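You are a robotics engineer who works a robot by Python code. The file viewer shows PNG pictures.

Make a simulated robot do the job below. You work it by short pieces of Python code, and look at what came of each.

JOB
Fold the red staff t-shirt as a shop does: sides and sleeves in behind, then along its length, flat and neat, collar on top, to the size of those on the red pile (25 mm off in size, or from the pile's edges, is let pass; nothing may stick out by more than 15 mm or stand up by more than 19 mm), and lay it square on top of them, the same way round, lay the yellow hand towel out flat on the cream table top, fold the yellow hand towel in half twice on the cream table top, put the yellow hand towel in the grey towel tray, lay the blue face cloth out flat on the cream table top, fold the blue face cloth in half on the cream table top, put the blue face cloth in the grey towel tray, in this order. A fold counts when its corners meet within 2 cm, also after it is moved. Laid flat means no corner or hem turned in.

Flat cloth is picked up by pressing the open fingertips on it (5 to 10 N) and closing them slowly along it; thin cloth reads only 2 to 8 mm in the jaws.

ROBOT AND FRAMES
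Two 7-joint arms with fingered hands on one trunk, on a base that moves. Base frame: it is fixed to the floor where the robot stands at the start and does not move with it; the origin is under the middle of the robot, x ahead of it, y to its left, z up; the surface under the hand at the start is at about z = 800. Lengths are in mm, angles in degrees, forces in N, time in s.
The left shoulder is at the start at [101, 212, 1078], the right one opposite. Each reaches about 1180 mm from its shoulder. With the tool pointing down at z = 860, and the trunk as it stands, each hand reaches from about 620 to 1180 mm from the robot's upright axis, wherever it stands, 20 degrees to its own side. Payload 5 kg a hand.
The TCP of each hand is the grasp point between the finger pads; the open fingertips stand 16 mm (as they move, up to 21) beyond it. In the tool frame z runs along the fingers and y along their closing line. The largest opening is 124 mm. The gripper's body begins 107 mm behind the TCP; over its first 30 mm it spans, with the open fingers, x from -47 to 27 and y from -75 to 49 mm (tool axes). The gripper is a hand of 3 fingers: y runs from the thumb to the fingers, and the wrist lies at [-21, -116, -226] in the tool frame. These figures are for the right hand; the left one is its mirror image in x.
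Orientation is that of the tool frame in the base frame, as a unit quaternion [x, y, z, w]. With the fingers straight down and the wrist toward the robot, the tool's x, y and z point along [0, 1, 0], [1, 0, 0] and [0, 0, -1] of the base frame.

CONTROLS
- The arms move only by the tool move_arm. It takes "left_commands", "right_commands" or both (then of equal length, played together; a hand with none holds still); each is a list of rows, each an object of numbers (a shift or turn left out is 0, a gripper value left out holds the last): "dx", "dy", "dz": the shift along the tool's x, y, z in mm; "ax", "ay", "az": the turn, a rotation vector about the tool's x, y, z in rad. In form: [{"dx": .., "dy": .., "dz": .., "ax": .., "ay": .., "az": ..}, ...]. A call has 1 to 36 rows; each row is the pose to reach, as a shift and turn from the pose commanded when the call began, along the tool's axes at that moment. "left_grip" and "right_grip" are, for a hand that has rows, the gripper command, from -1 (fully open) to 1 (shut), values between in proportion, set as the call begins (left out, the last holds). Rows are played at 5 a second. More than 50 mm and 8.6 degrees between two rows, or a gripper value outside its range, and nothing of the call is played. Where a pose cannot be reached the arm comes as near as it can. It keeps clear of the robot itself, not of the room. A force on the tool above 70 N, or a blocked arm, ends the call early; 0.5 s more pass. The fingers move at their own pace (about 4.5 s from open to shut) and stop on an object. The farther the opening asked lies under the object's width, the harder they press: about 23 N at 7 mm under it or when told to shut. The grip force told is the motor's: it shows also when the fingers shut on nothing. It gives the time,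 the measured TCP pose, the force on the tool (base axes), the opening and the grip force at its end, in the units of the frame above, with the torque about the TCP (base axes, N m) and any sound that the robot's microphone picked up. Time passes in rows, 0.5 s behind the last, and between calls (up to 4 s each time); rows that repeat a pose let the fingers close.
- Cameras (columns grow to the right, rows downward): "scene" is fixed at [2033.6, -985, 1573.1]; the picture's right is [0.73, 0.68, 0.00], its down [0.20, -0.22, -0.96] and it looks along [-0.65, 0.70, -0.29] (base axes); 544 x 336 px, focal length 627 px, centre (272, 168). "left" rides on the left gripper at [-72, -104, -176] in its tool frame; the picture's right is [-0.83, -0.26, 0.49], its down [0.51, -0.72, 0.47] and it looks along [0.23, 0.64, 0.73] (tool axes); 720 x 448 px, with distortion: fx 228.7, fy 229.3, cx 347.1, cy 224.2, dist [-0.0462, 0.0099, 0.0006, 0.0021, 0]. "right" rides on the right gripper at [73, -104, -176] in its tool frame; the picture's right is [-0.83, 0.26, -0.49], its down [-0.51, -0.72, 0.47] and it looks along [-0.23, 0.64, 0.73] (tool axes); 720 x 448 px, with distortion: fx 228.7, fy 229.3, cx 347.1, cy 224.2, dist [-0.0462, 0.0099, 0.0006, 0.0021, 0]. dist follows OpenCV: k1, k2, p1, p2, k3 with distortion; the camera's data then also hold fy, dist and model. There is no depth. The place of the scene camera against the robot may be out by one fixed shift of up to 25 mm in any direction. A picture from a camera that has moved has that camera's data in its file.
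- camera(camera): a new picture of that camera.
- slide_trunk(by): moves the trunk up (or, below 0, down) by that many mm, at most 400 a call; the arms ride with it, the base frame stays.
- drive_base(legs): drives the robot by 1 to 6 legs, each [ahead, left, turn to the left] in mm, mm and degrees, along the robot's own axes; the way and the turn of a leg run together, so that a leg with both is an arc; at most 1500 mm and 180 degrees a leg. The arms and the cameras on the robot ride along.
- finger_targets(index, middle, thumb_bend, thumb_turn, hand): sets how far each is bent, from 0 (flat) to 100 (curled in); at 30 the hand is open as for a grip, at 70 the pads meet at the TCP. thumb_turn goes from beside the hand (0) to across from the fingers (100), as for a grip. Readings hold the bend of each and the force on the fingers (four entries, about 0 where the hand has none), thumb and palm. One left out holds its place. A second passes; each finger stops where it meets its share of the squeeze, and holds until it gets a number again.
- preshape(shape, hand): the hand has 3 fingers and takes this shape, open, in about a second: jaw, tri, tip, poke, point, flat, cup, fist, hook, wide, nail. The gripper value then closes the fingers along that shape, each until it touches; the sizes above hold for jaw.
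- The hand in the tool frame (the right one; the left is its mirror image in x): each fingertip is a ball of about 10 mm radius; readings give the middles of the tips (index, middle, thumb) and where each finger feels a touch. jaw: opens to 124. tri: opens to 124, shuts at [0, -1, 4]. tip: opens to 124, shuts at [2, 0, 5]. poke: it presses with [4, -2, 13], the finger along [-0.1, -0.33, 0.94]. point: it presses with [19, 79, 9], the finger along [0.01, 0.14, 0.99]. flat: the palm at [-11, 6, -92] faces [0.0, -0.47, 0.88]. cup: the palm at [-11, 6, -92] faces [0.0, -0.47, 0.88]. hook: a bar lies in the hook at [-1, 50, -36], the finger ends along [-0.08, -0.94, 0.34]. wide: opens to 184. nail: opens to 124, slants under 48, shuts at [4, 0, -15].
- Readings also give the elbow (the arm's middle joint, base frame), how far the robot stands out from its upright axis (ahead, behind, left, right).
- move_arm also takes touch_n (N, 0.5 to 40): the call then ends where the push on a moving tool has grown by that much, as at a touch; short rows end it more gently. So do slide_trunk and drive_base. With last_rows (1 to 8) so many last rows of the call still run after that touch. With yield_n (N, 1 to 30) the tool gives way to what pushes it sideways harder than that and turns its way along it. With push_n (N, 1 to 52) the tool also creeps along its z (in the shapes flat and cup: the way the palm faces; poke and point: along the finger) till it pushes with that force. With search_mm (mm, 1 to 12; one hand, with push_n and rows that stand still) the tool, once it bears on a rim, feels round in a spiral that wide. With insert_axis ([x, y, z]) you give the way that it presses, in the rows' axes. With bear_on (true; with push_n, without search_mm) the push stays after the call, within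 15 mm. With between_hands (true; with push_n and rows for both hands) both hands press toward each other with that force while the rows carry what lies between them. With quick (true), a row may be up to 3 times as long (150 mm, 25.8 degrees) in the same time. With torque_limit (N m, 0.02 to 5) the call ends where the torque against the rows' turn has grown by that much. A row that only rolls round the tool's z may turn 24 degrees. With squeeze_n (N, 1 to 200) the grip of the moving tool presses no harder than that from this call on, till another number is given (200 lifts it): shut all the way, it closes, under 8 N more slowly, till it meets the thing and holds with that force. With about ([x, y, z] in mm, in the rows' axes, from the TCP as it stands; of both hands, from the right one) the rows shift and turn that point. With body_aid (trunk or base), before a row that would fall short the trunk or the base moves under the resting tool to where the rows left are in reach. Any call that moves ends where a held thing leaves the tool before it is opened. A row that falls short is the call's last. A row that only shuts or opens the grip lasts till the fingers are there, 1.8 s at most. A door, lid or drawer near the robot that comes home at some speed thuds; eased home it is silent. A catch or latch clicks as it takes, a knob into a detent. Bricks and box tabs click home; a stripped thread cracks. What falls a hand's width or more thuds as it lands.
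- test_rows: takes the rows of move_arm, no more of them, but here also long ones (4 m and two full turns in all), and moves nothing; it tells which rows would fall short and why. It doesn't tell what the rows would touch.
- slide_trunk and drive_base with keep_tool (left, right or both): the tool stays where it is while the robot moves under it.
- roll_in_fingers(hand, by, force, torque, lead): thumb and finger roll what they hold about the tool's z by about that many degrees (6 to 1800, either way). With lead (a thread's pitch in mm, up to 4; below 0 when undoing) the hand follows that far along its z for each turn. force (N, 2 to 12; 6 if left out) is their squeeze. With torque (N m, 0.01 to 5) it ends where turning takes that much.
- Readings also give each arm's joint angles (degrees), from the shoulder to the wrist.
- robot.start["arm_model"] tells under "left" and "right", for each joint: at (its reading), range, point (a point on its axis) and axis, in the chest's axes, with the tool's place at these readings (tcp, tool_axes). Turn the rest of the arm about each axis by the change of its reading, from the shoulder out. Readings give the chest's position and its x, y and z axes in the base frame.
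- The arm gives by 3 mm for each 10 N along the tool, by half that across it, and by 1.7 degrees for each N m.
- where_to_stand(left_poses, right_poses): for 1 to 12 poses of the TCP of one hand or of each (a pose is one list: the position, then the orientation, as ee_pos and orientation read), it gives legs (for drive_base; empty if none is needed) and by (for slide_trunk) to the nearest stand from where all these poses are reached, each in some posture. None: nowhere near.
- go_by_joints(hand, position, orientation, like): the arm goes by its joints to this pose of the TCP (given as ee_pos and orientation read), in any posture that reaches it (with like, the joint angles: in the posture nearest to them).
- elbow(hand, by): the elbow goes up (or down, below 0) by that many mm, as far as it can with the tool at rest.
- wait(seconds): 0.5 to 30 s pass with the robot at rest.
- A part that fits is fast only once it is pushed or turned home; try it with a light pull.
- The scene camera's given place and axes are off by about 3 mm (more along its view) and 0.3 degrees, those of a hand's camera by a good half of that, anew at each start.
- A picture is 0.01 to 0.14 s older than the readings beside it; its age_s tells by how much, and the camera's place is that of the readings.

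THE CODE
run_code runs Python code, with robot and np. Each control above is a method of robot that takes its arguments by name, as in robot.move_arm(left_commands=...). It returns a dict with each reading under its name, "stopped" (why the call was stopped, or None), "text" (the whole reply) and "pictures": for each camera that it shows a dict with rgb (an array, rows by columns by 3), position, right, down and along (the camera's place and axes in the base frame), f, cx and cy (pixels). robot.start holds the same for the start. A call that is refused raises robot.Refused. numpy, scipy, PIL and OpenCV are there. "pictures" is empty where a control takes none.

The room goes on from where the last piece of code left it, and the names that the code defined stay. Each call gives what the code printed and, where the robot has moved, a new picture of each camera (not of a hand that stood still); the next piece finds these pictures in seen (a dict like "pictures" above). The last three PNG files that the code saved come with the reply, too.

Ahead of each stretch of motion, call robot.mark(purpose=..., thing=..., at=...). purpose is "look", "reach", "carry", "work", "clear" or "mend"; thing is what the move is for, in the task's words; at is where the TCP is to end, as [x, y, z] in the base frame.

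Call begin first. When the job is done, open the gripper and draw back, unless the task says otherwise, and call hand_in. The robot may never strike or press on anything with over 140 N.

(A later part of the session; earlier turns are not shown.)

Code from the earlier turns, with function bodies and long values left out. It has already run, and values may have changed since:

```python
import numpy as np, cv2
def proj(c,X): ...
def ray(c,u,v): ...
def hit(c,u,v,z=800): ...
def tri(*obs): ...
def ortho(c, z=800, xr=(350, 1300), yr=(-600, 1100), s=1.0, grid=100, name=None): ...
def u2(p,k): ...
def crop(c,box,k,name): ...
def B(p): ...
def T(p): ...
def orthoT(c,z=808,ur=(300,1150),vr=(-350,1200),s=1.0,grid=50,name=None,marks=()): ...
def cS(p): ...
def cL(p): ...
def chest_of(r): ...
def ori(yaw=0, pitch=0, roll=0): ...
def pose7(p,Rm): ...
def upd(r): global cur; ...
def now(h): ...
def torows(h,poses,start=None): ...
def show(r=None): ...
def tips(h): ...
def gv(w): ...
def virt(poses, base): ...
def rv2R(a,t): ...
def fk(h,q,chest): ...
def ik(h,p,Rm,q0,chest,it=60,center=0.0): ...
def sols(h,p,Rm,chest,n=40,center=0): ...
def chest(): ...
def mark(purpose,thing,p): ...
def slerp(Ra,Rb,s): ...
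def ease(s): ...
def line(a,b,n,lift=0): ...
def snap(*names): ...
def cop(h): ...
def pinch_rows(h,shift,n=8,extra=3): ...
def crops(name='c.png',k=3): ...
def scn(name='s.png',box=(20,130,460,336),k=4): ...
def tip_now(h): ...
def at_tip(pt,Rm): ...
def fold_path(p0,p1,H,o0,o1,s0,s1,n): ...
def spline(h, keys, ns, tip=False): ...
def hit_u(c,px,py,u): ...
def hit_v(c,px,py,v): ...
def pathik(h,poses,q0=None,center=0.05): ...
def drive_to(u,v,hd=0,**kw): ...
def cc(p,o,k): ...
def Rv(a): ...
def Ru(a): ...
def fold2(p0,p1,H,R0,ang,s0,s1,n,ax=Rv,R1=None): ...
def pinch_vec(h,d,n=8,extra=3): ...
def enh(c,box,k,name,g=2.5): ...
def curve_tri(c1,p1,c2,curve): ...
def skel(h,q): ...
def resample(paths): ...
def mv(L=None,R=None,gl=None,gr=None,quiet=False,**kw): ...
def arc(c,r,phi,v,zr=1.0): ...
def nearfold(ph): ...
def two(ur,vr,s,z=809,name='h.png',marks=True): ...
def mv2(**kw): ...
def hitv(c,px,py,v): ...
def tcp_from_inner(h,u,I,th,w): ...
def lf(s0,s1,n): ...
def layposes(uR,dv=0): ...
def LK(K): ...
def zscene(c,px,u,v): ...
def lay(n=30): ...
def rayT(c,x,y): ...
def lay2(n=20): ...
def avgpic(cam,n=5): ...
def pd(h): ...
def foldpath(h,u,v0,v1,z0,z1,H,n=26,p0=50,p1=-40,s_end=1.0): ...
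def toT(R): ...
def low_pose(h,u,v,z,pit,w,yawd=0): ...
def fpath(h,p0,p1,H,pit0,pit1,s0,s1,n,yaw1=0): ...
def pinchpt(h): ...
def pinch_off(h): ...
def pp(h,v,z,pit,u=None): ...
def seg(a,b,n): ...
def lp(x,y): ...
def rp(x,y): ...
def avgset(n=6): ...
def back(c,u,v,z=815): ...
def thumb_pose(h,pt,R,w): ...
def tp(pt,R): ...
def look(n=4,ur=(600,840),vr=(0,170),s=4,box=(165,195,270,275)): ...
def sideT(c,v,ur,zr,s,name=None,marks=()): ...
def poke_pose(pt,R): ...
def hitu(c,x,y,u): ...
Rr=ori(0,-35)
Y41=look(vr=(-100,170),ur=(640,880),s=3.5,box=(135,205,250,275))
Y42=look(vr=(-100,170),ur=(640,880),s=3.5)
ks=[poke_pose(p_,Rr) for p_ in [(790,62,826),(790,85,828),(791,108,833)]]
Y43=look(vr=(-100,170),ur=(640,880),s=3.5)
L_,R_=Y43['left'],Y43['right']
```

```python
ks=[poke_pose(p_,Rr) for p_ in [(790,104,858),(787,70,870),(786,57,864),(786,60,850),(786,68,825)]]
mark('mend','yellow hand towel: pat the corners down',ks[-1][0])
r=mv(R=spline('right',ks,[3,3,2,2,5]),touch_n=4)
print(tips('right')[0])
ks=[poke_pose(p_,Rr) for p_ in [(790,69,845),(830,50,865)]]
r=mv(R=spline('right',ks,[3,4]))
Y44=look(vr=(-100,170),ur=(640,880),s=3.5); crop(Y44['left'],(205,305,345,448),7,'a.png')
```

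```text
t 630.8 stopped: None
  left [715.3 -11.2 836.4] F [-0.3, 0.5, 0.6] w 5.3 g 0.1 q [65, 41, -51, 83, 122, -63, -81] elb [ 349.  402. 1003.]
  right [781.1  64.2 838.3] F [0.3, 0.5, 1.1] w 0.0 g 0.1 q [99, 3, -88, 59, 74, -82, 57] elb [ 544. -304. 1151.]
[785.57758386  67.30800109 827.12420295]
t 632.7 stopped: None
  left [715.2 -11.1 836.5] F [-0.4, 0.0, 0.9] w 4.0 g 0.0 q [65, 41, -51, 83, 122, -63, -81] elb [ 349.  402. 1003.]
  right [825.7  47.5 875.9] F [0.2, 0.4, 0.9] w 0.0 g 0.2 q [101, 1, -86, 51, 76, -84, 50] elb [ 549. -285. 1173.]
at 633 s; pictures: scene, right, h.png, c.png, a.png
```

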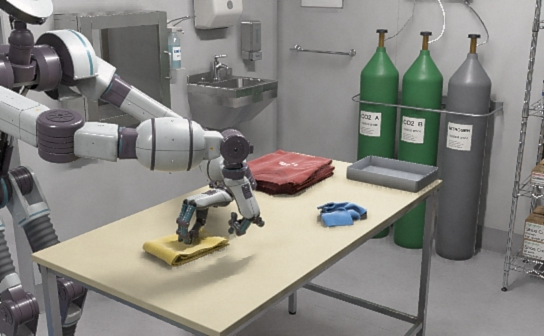

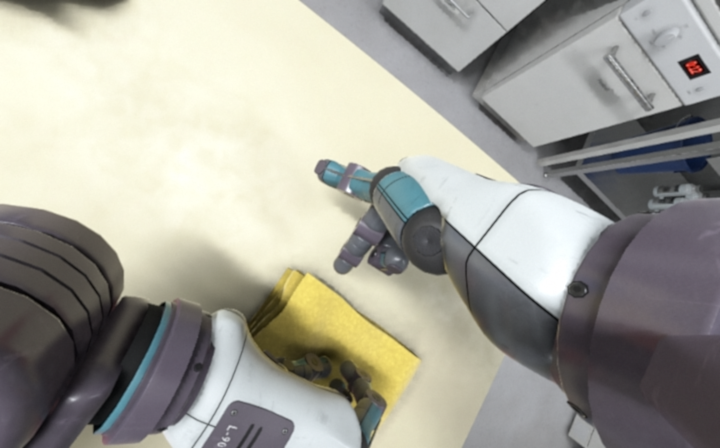

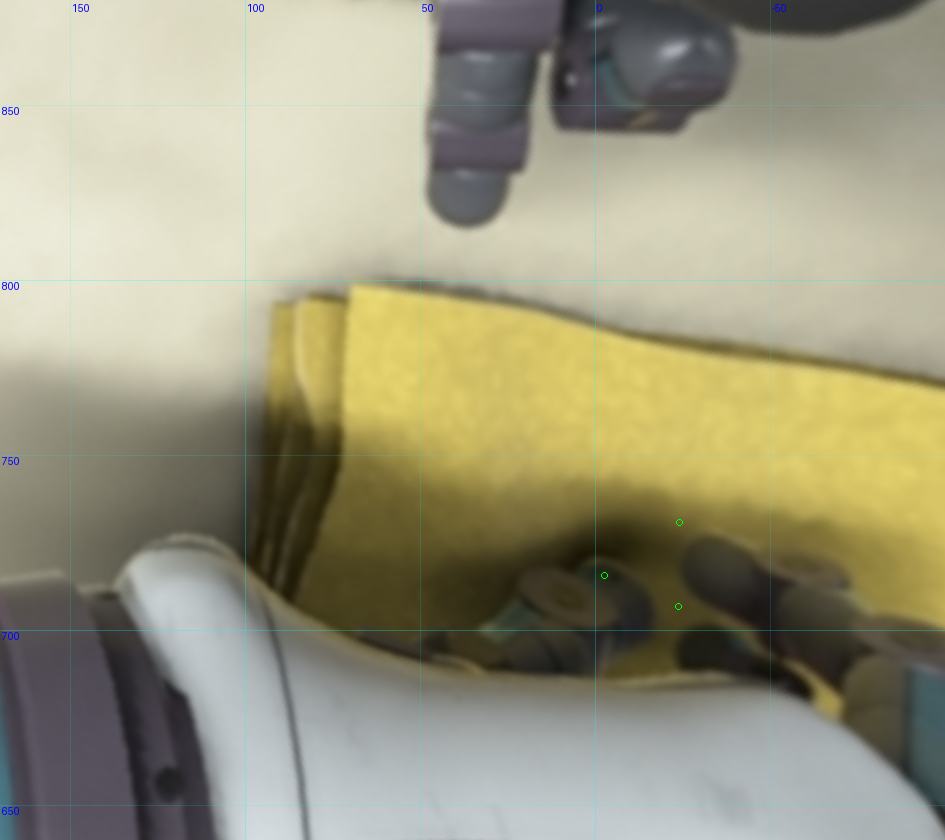

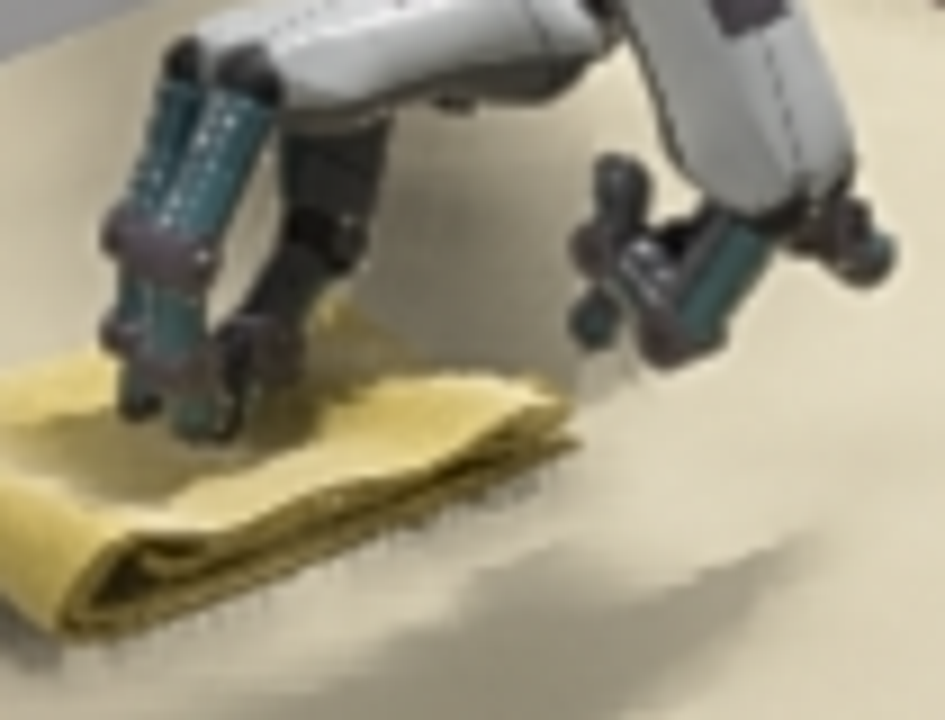

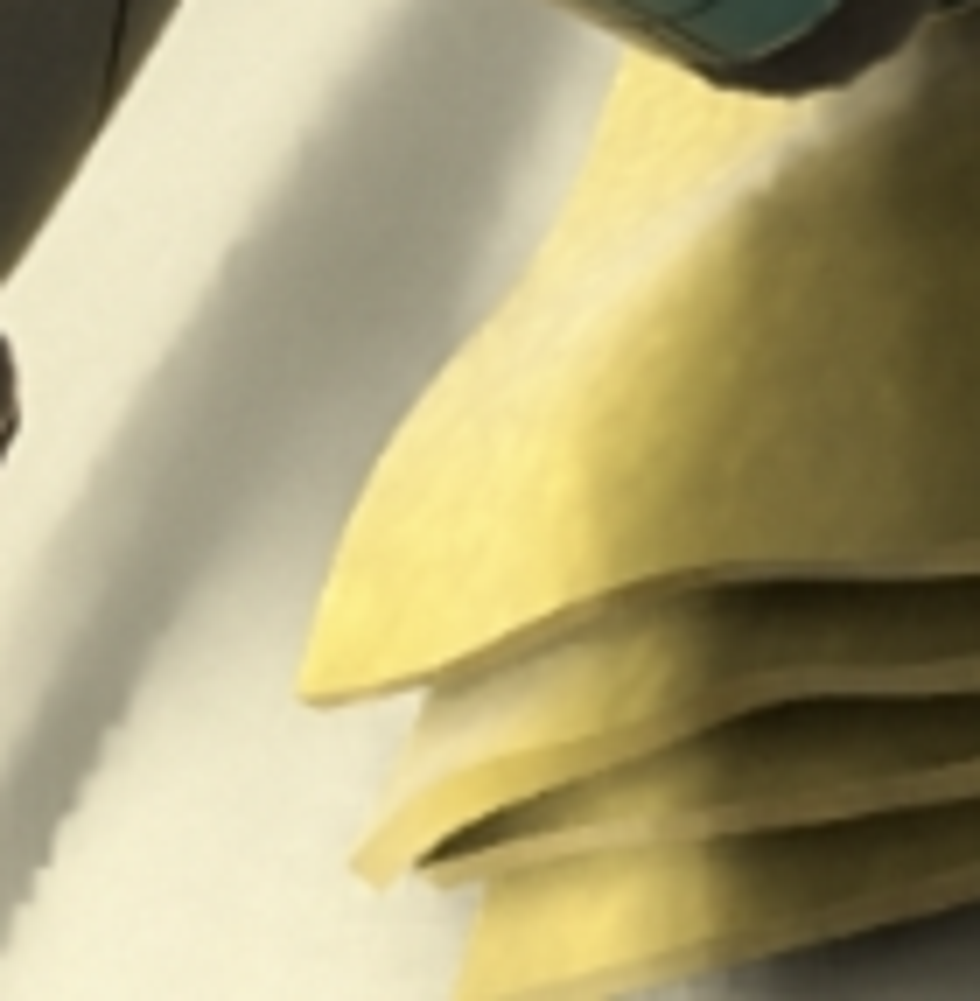

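```python
L_,R_=Y44['left'],Y44['right']
C={}
for n,l,uv in [('top',(205+307/7,305+700/7),(799.5,70.5)),('2nd',(205+365/7,305+877/7),(795.5,83)),('3rd',(205+425/7,305+873/7),(796,82))]:
    r_=back(R_,*uv); X,res=tri((L_,*l),(R_,*r_)); C[n]=T(X); print(n,T(X).round(1),res)
C['bot']=T(hit(R_,*back(R_,794,92),806)); print(C['bot'].round(1))
import itertools
for a,b in itertools.combinations(C,2): print(a,b,np.linalg.norm((C[a]-C[b])[:2]).round(1),np.linalg.norm(C[a]-C[b]).round(1))
```

```text
top [801.7  73.3 828.1] [np.float64(0.3), np.float64(0.3)]
2nd [796.6  84.6 818.4] [np.float64(1.2), np.float64(1.2)]
3rd [795.8  82.2 812.3] [np.float64(0.7), np.float64(0.7)]
[792.4  91.  806. ]
top 2nd 12.4 15.7
top 3rd 10.7 19.1
top bot 20.0 29.8
2nd 3rd 2.5 6.6
2nd bot 7.7 14.6
3rd bot 9.4 11.3
at 633 s; pictures: none, as the robot has not moved
```

```python
mark('clear','yellow hand towel',(700,-60,900))
Lp=spline('left',[((713,-12,865),ori(-92,28)),((700,-60,900),ori(-92,12))],[3,6])
print(robot.test_rows(left_commands=torows('left',Lp))['text'][:300])
r=mv(L=Lp,gl=gv(45))
Y45=look(vr=(-170,150),ur=(600,860),s=3.5,box=(135,205,250,275)); crop(Y45['left'],(215,150,545,448),3,'a.png')
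```

```text
every row is in reach
left fingertips at the last pose, as now bent (base frame): [[695.0, 15.0, 897.0], [719.0, 17.0, 897.0], [701.0, 40.0, 893.0]]
t 635.0 stopped: None
  left [700.1 -59.6 899.7] F [-0.3, -0.1, -0.6] w 46.4 g 0.0 q [78, 41, -62, 96, 102, -62, -53] elb [ 404.  403. 1069.]
  right [825.7  47.4 875.7] F [0.1, 0.5, 1.0] w 0.0 g 0.0 q [101, 1, -86, 51, 76, -84, 50] elb [ 549. -285. 1173.]
at 635 s; pictures: scene, left, h.png, c.png, a.png
```

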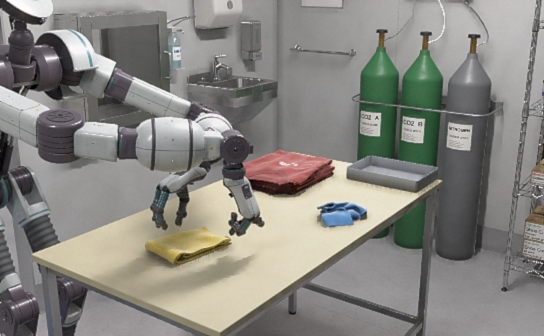

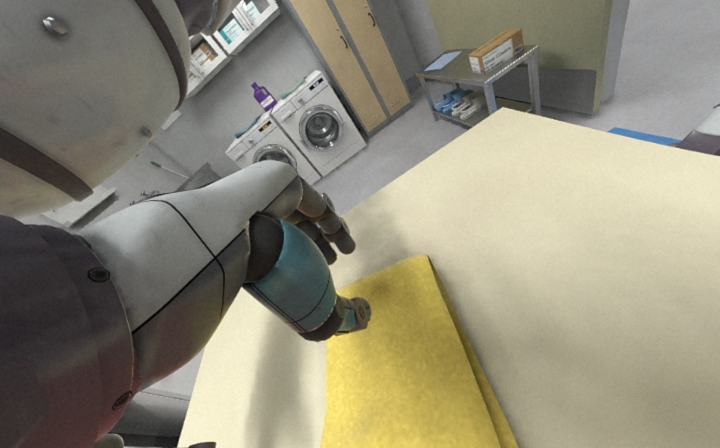

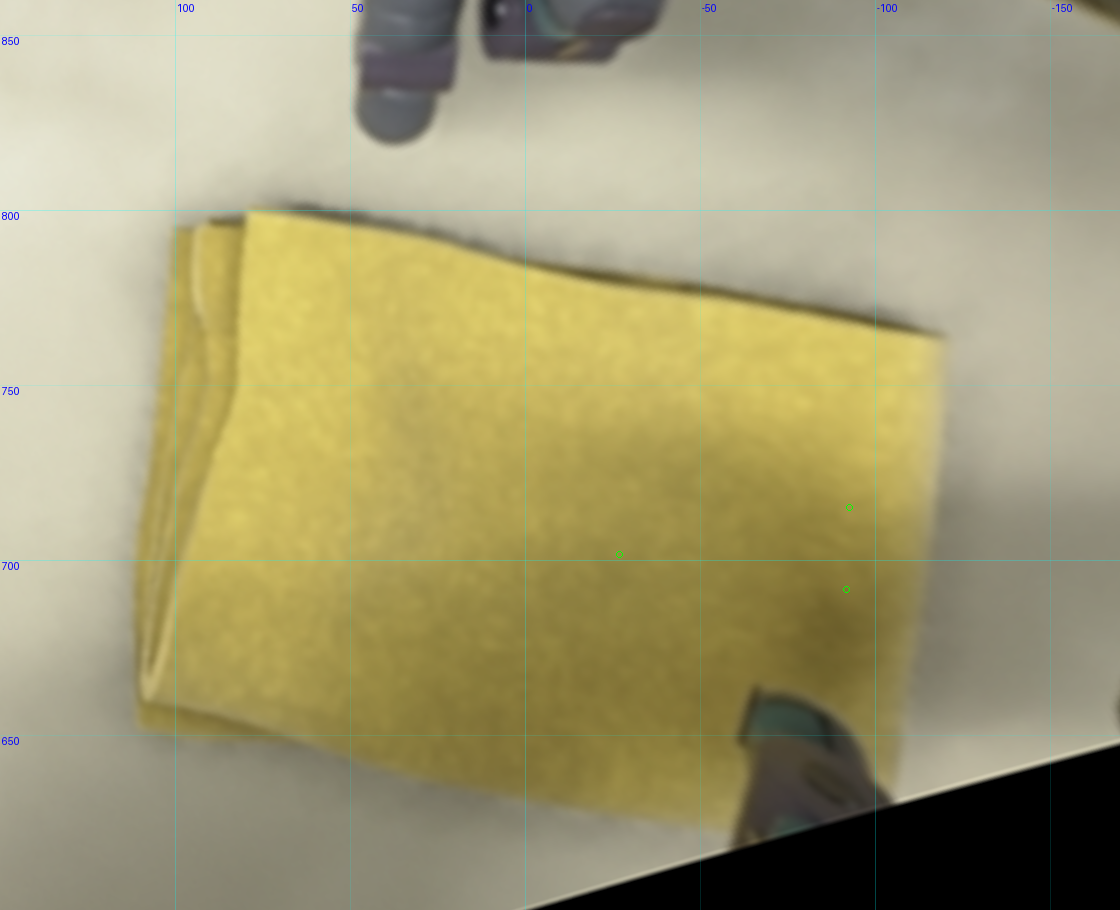

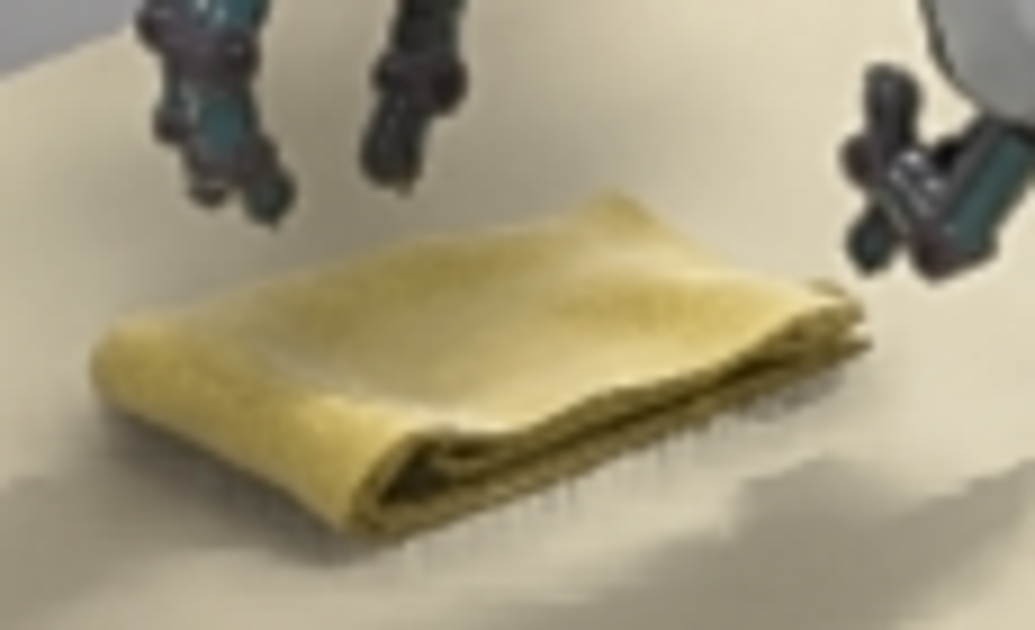

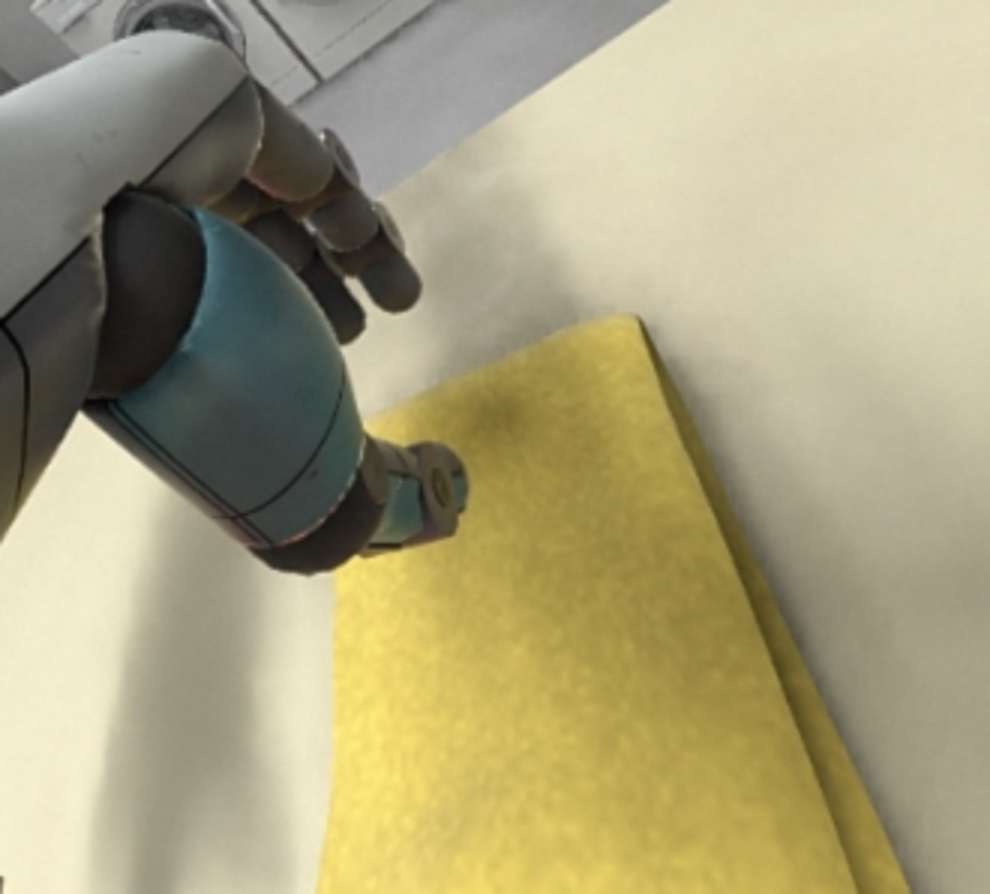

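```python
Rl=ori(-92,25)
PLh=tp((690,88,858),Rl); PRh=poke_pose((783,101,838),Rr)
mark('work','yellow hand towel: square the corners',PLh[0])
Lp=spline('left',[((692,10,895),ori(-92,20)),PLh],[4,5]); Rp=spline('right',[poke_pose((805,92,862),Rr),PRh],[5,4])
print(robot.test_rows(left_commands=torows('left',Lp),right_commands=torows('right',Rp))['text'][:120])
r=mv2(L=Lp,R=Rp)
r=mv(R=spline('right',[poke_pose((783,100.5,813),Rr)],[6]),touch_n=2.5)
print(tips('right')[0],tips('left')[2])
Y46=look(vr=(-100,170),ur=(620,860),s=3.5)
```

```text
every row is in reach
left fingertips at the last pose, as now bent (base frame): [[671.0, 113.0, 884.0], [695.0, 115.0,
t 637.5 stopped: None
  left [688.5  58.3 874.7] F [-0.8, -0.1, -0.9] w 46.4 g 0.0 q [67, 50, -51, 91, 120, -65, -75] elb [ 323.  459. 1049.]
  right [777.8  97.3 851.1] F [0.0, 0.6, 1.2] w 0.0 g 0.2 q [99, -1, -87, 56, 75, -83, 57] elb [ 543. -271. 1156.]
t 639.2 stopped: None
  left [688.5  58.5 874.8] F [-0.8, -0.2, -0.8] w 46.4 g 0.1 q [67, 50, -51, 91, 120, -64, -75] elb [ 323.  459. 1049.]
  right [776.8  98.3 826.6] F [0.1, 0.7, 1.5] w 0.0 g 0.0 q [98, -1, -88, 54, 74, -82, 56] elb [ 539. -267. 1143.]
[781.97497413 101.46117445 814.6484677 ] [689.59647718  88.22438599 857.93773069]
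at 639 s; pictures: scene, right, left, h.png, c.png, a.png
```

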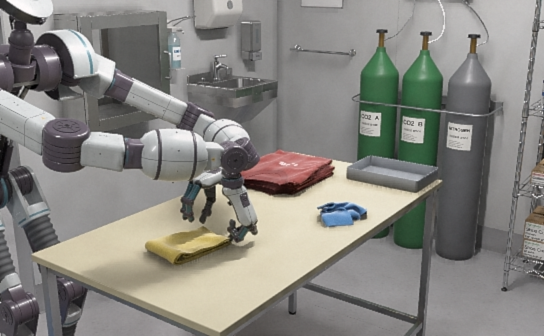

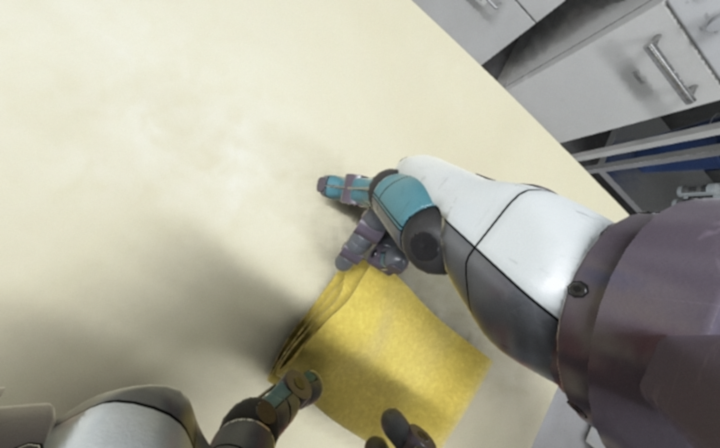

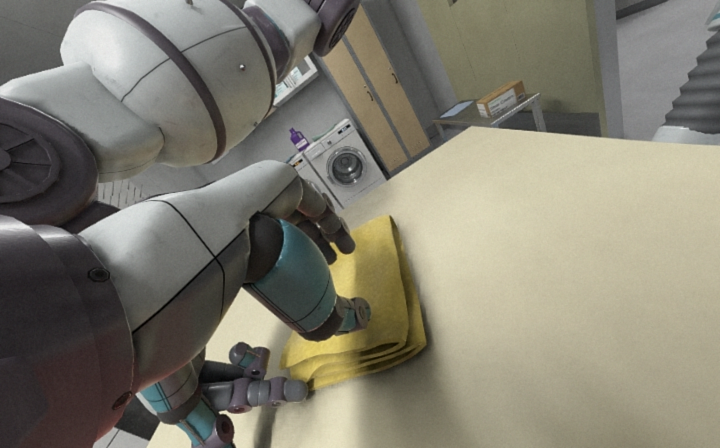

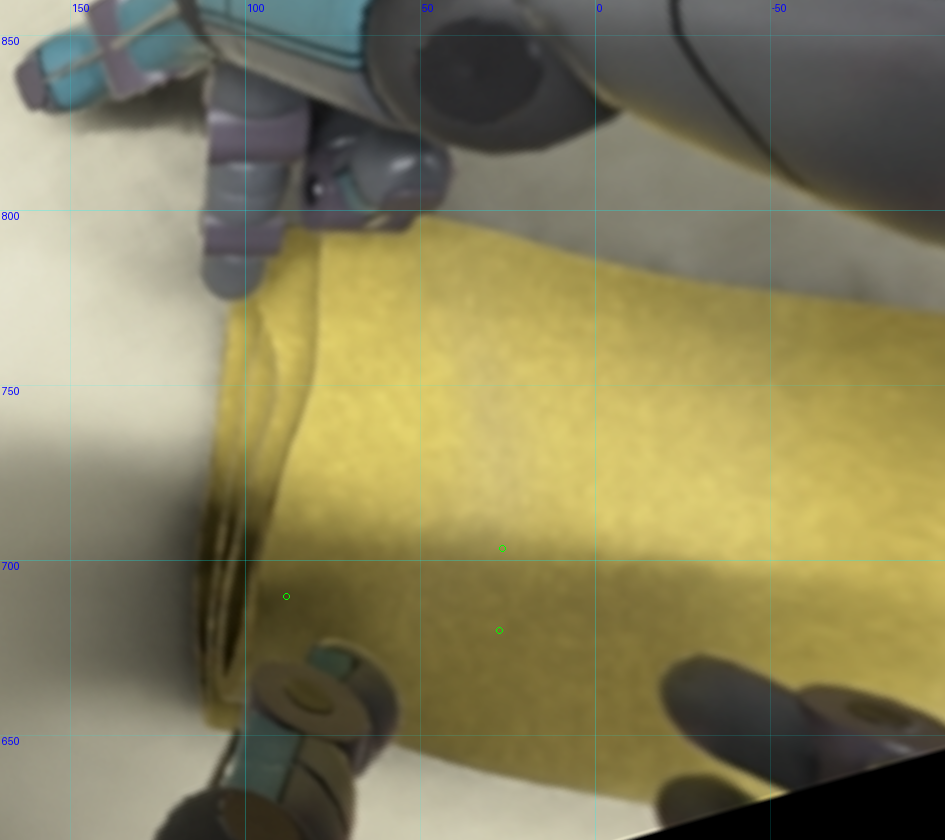

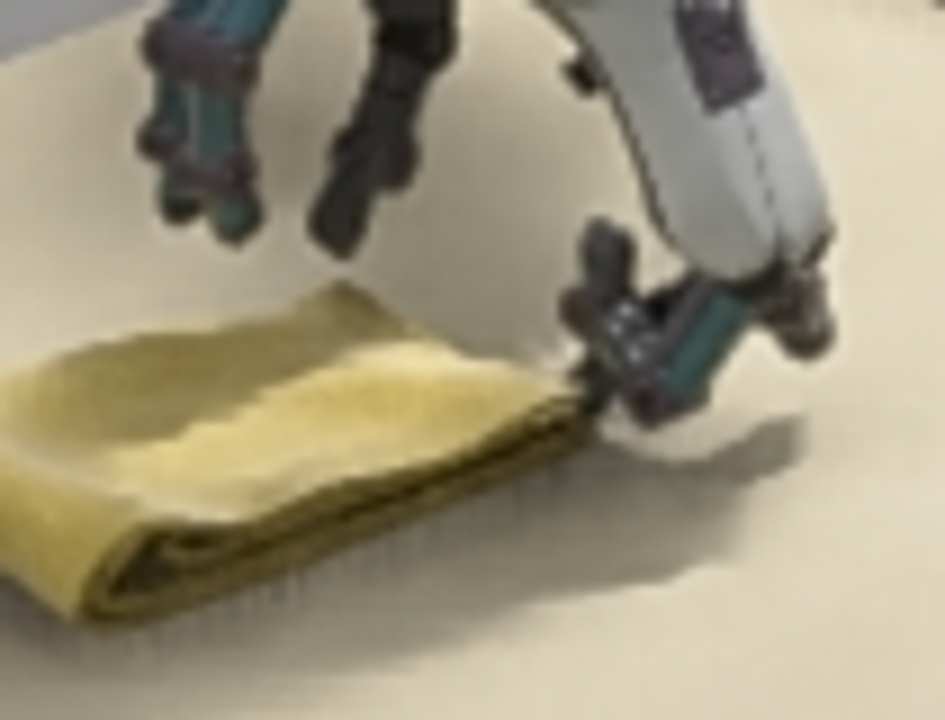

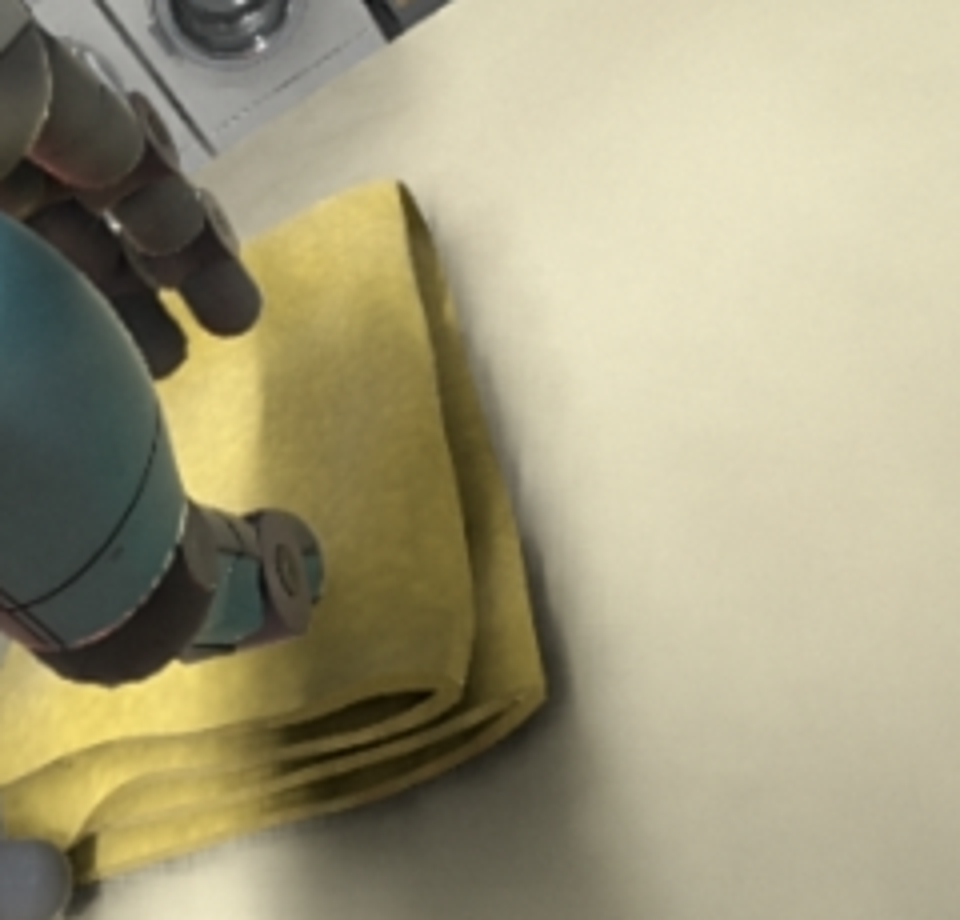

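```python
pr,_=now('right')
Lp=spline('left',[tp((690,88,842),Rl),tp((689,88,833),Rl),tp((677,89,833),Rl)],[2,2,4])
Rp=spline('right',[(pr+(0.5,0,-2.5),Rr)],[2])+[(pr+(0.5,0,-2.5),Rr)]*6
r=mv2(L=Lp,R=Rp)
print(tips('right')[0],tips('left')[2])
Y47=look(vr=(-100,170),ur=(620,860),s=3.5); crop(Y47['left'],(215,290,465,448),4,'a.png');
```

```text
t 641.3 stopped: None
  left [676.5  59.3 850.3] F [-0.2, -0.1, -0.6] w 43.3 g 0.0 q [65, 50, -52, 92, 121, -63, -78] elb [ 312.  463. 1042.]
  right [777.   98.  824.2] F [-0.4, 0.8, 1.8] w 0.0 g 0.1 q [98, -1, -88, 54, 73, -82, 57] elb [ 539. -266. 1142.]
[782.2365962  101.00940364 812.25881524] [677.07112078  86.93695911 832.74534426]
at 641 s; pictures: scene, left, h.png, c.png, a.png
```

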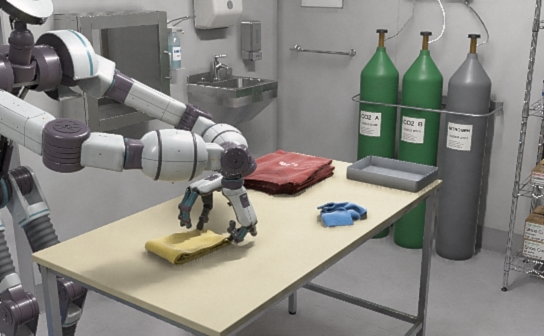

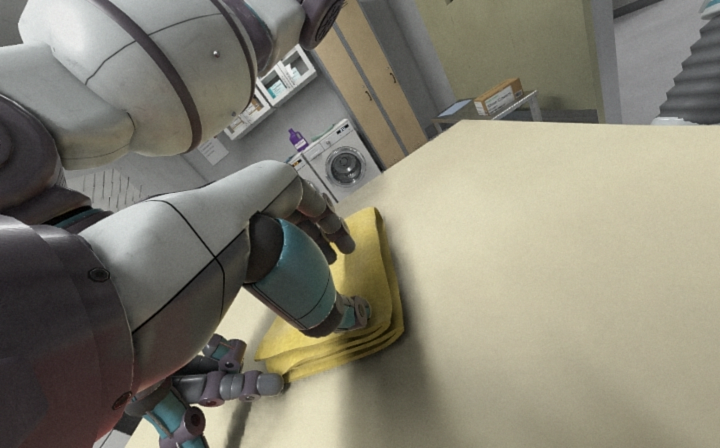

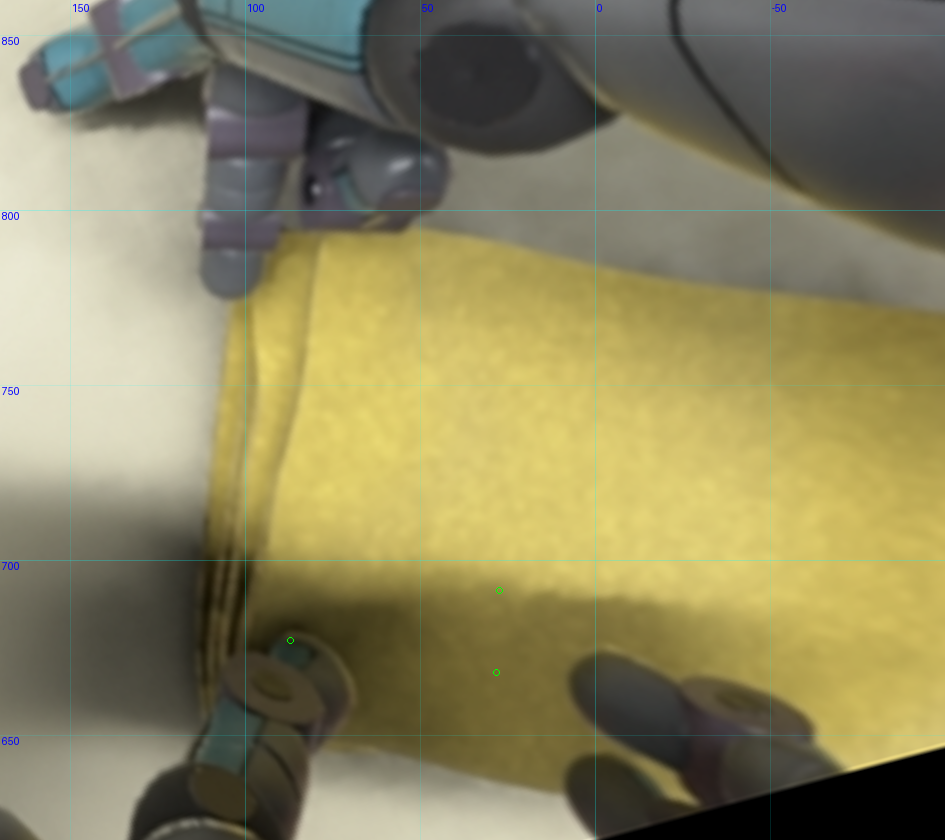

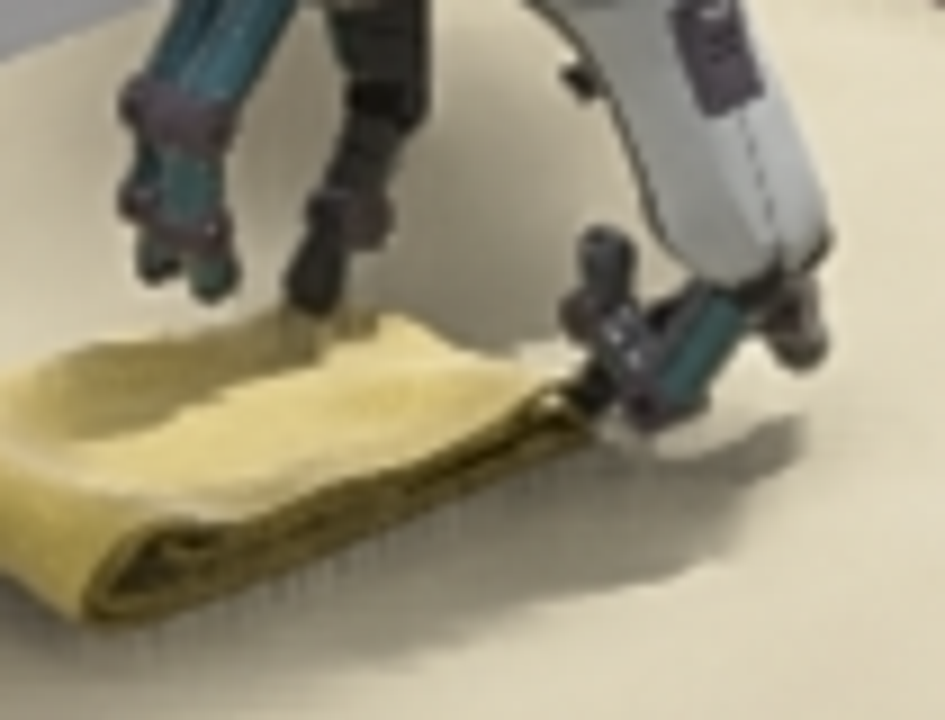

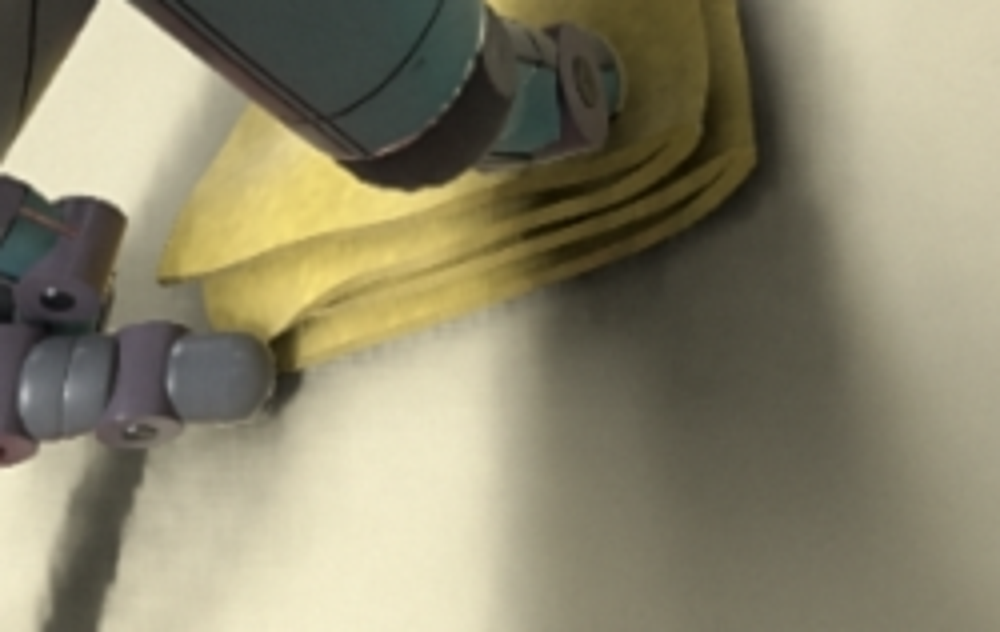

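```python
pl,_=now('left'); pr,_=now('right')
mark('clear','yellow hand towel',pl+(5,0,45))
Lp=spline('left',[(pl+(-4,1,0),Rl),(pl+(-4,1,20),Rl),(pl+(10,0,45),Rl)],[2,2,5])
Rp=[(pr,Rr)]*3+spline('right',[(pr+(4,8,14),Rr),poke_pose((835,70,865),Rr)],[2,4])
r=mv2(L=Lp,R=Rp)
Y48=look(vr=(20,130),ur=(730,830),s=8); crop(Y48['left'],(255,300,345,390),10,'a.png'); print(T(Y48['left']['position']),T(Y48['right']['position']))
```

```text
t 643.6 stopped: None
  left [686.3  58.9 894.8] F [-0.7, 0.2, -0.7] w 46.5 g 0.0 q [68, 51, -52, 93, 122, -64, -74] elb [ 323.  466. 1059.]
  right [829.7  67.4 876.4] F [0.3, 0.6, 1.0] w 0.0 g 0.0 q [101, -2, -86, 46, 76, -83, 49] elb [ 547. -260. 1175.]
[ 619.65809473  231.15900508 1010.1       ] [ 847.03009667  139.23690363 1080.9       ]
at 644 s; pictures: scene, right, left, h.png, c.png, a.png
```

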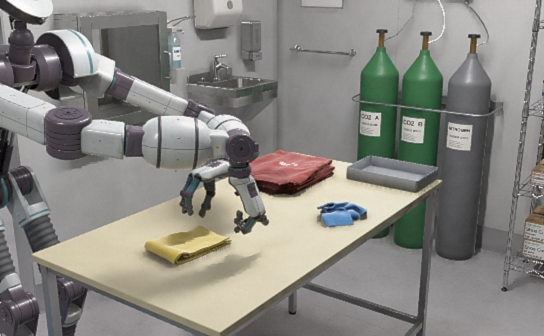

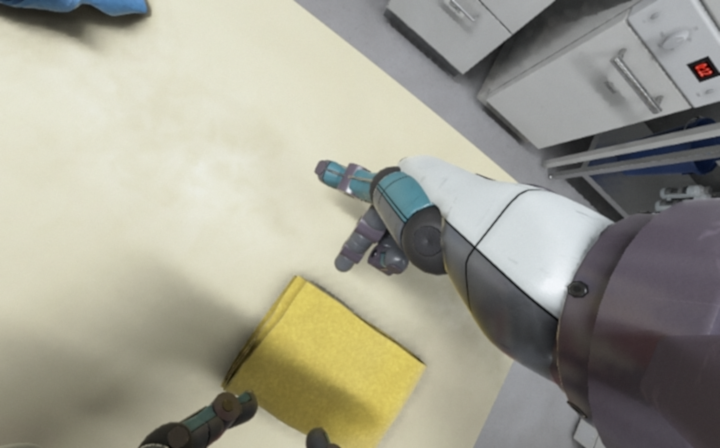

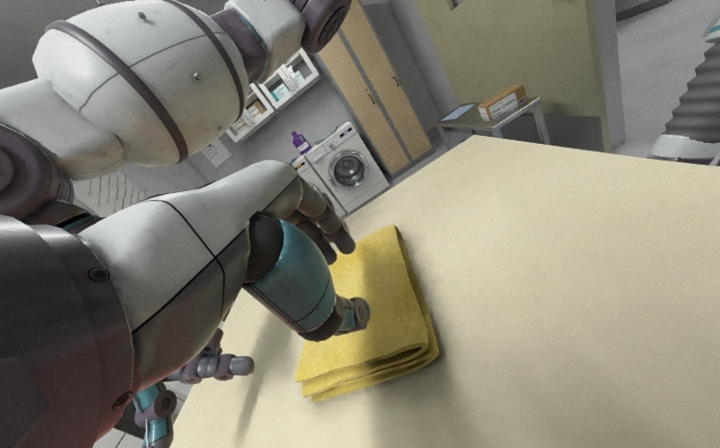

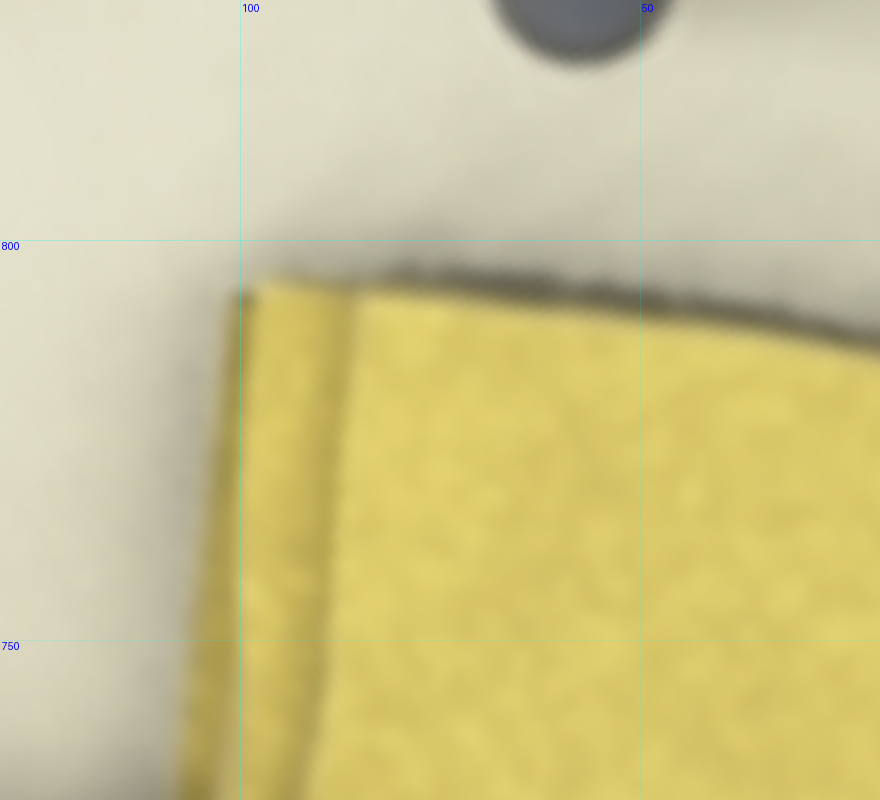

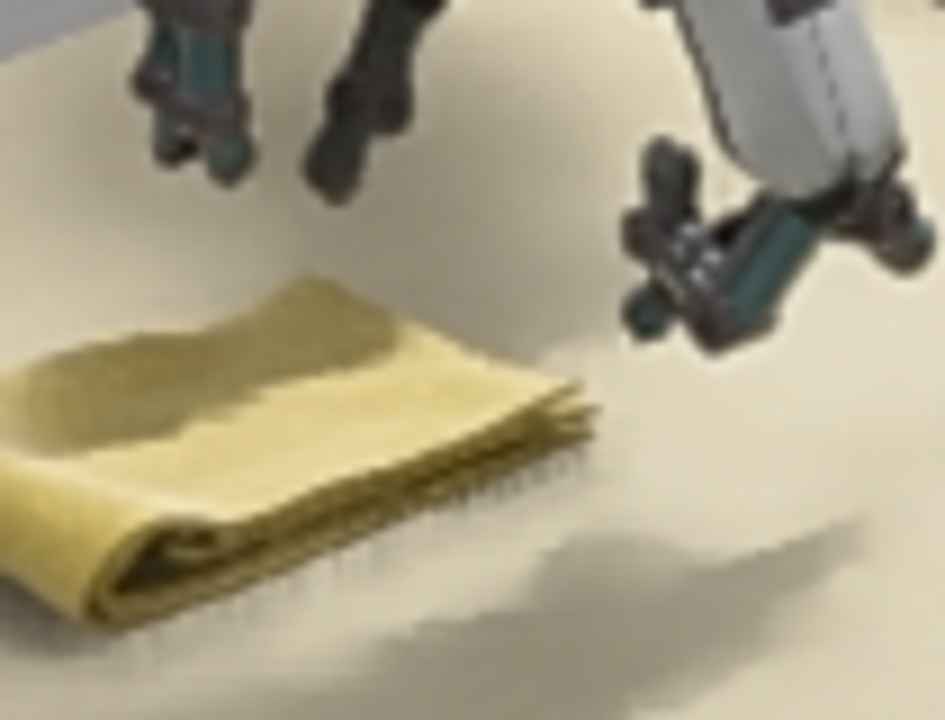

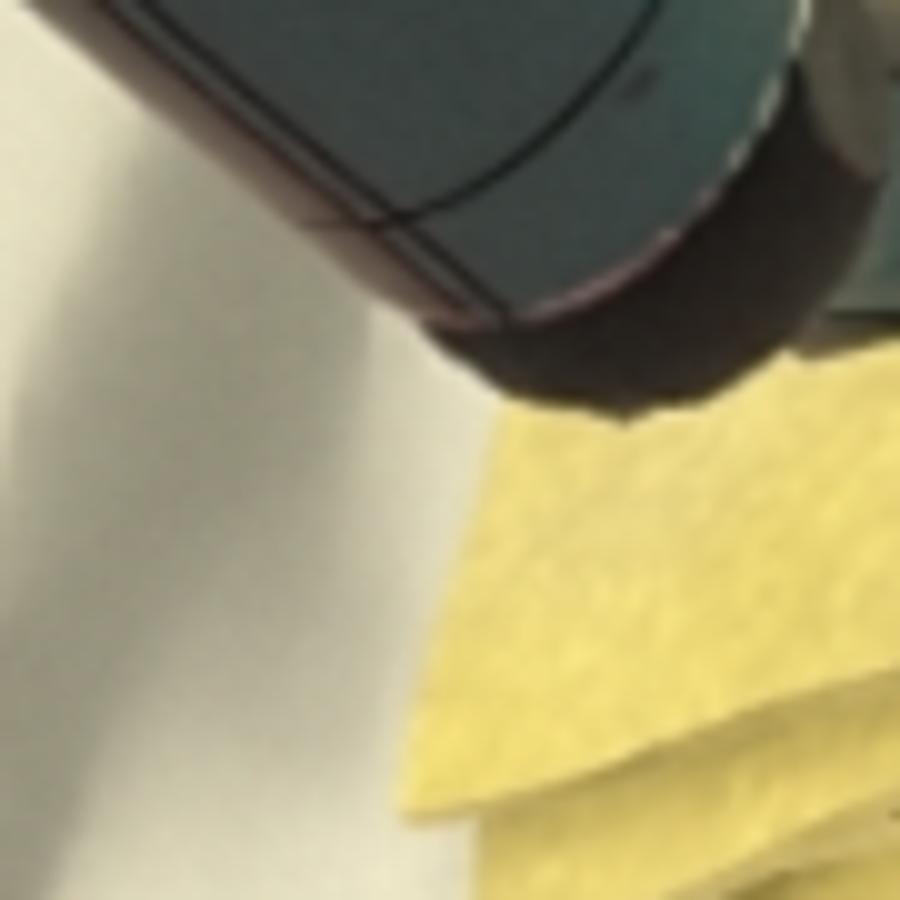

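```python
L_,R_=Y48['left'],Y48['right']
crop(L_,(280,365,340,415),14,'a.png')
C={}
for n,l,uv in [('top',(295,382),(794,85.5)),('2nd',(303.5,397),(795,98)),('bot',(313.5,403),(793.5,101))]:
    r_=back(R_,*uv); X,res=tri((L_,*l),(R_,*r_)); C[n]=T(X); print(n,T(X).round(1),res)
for a,b in itertools.combinations(C,2): print(a,b,np.linalg.norm((C[a]-C[b])[:2]).round(1),np.linalg.norm(C[a]-C[b]).round(1))
orthoT(R_,815,(600,860),(-160,140),3.5,name='h.png');
```

```text
top [797.3  89.1 829.6] [np.float64(0.7), np.float64(0.7)]
2nd [795.6  98.8 816.2] [np.float64(0.7), np.float64(0.7)]
bot [791.8 100.5 804. ] [np.float64(1.1), np.float64(1.1)]
top 2nd 9.8 16.7
top bot 12.6 28.6
2nd bot 4.1 12.9
at 644 s; pictures: a.png, h.png
```

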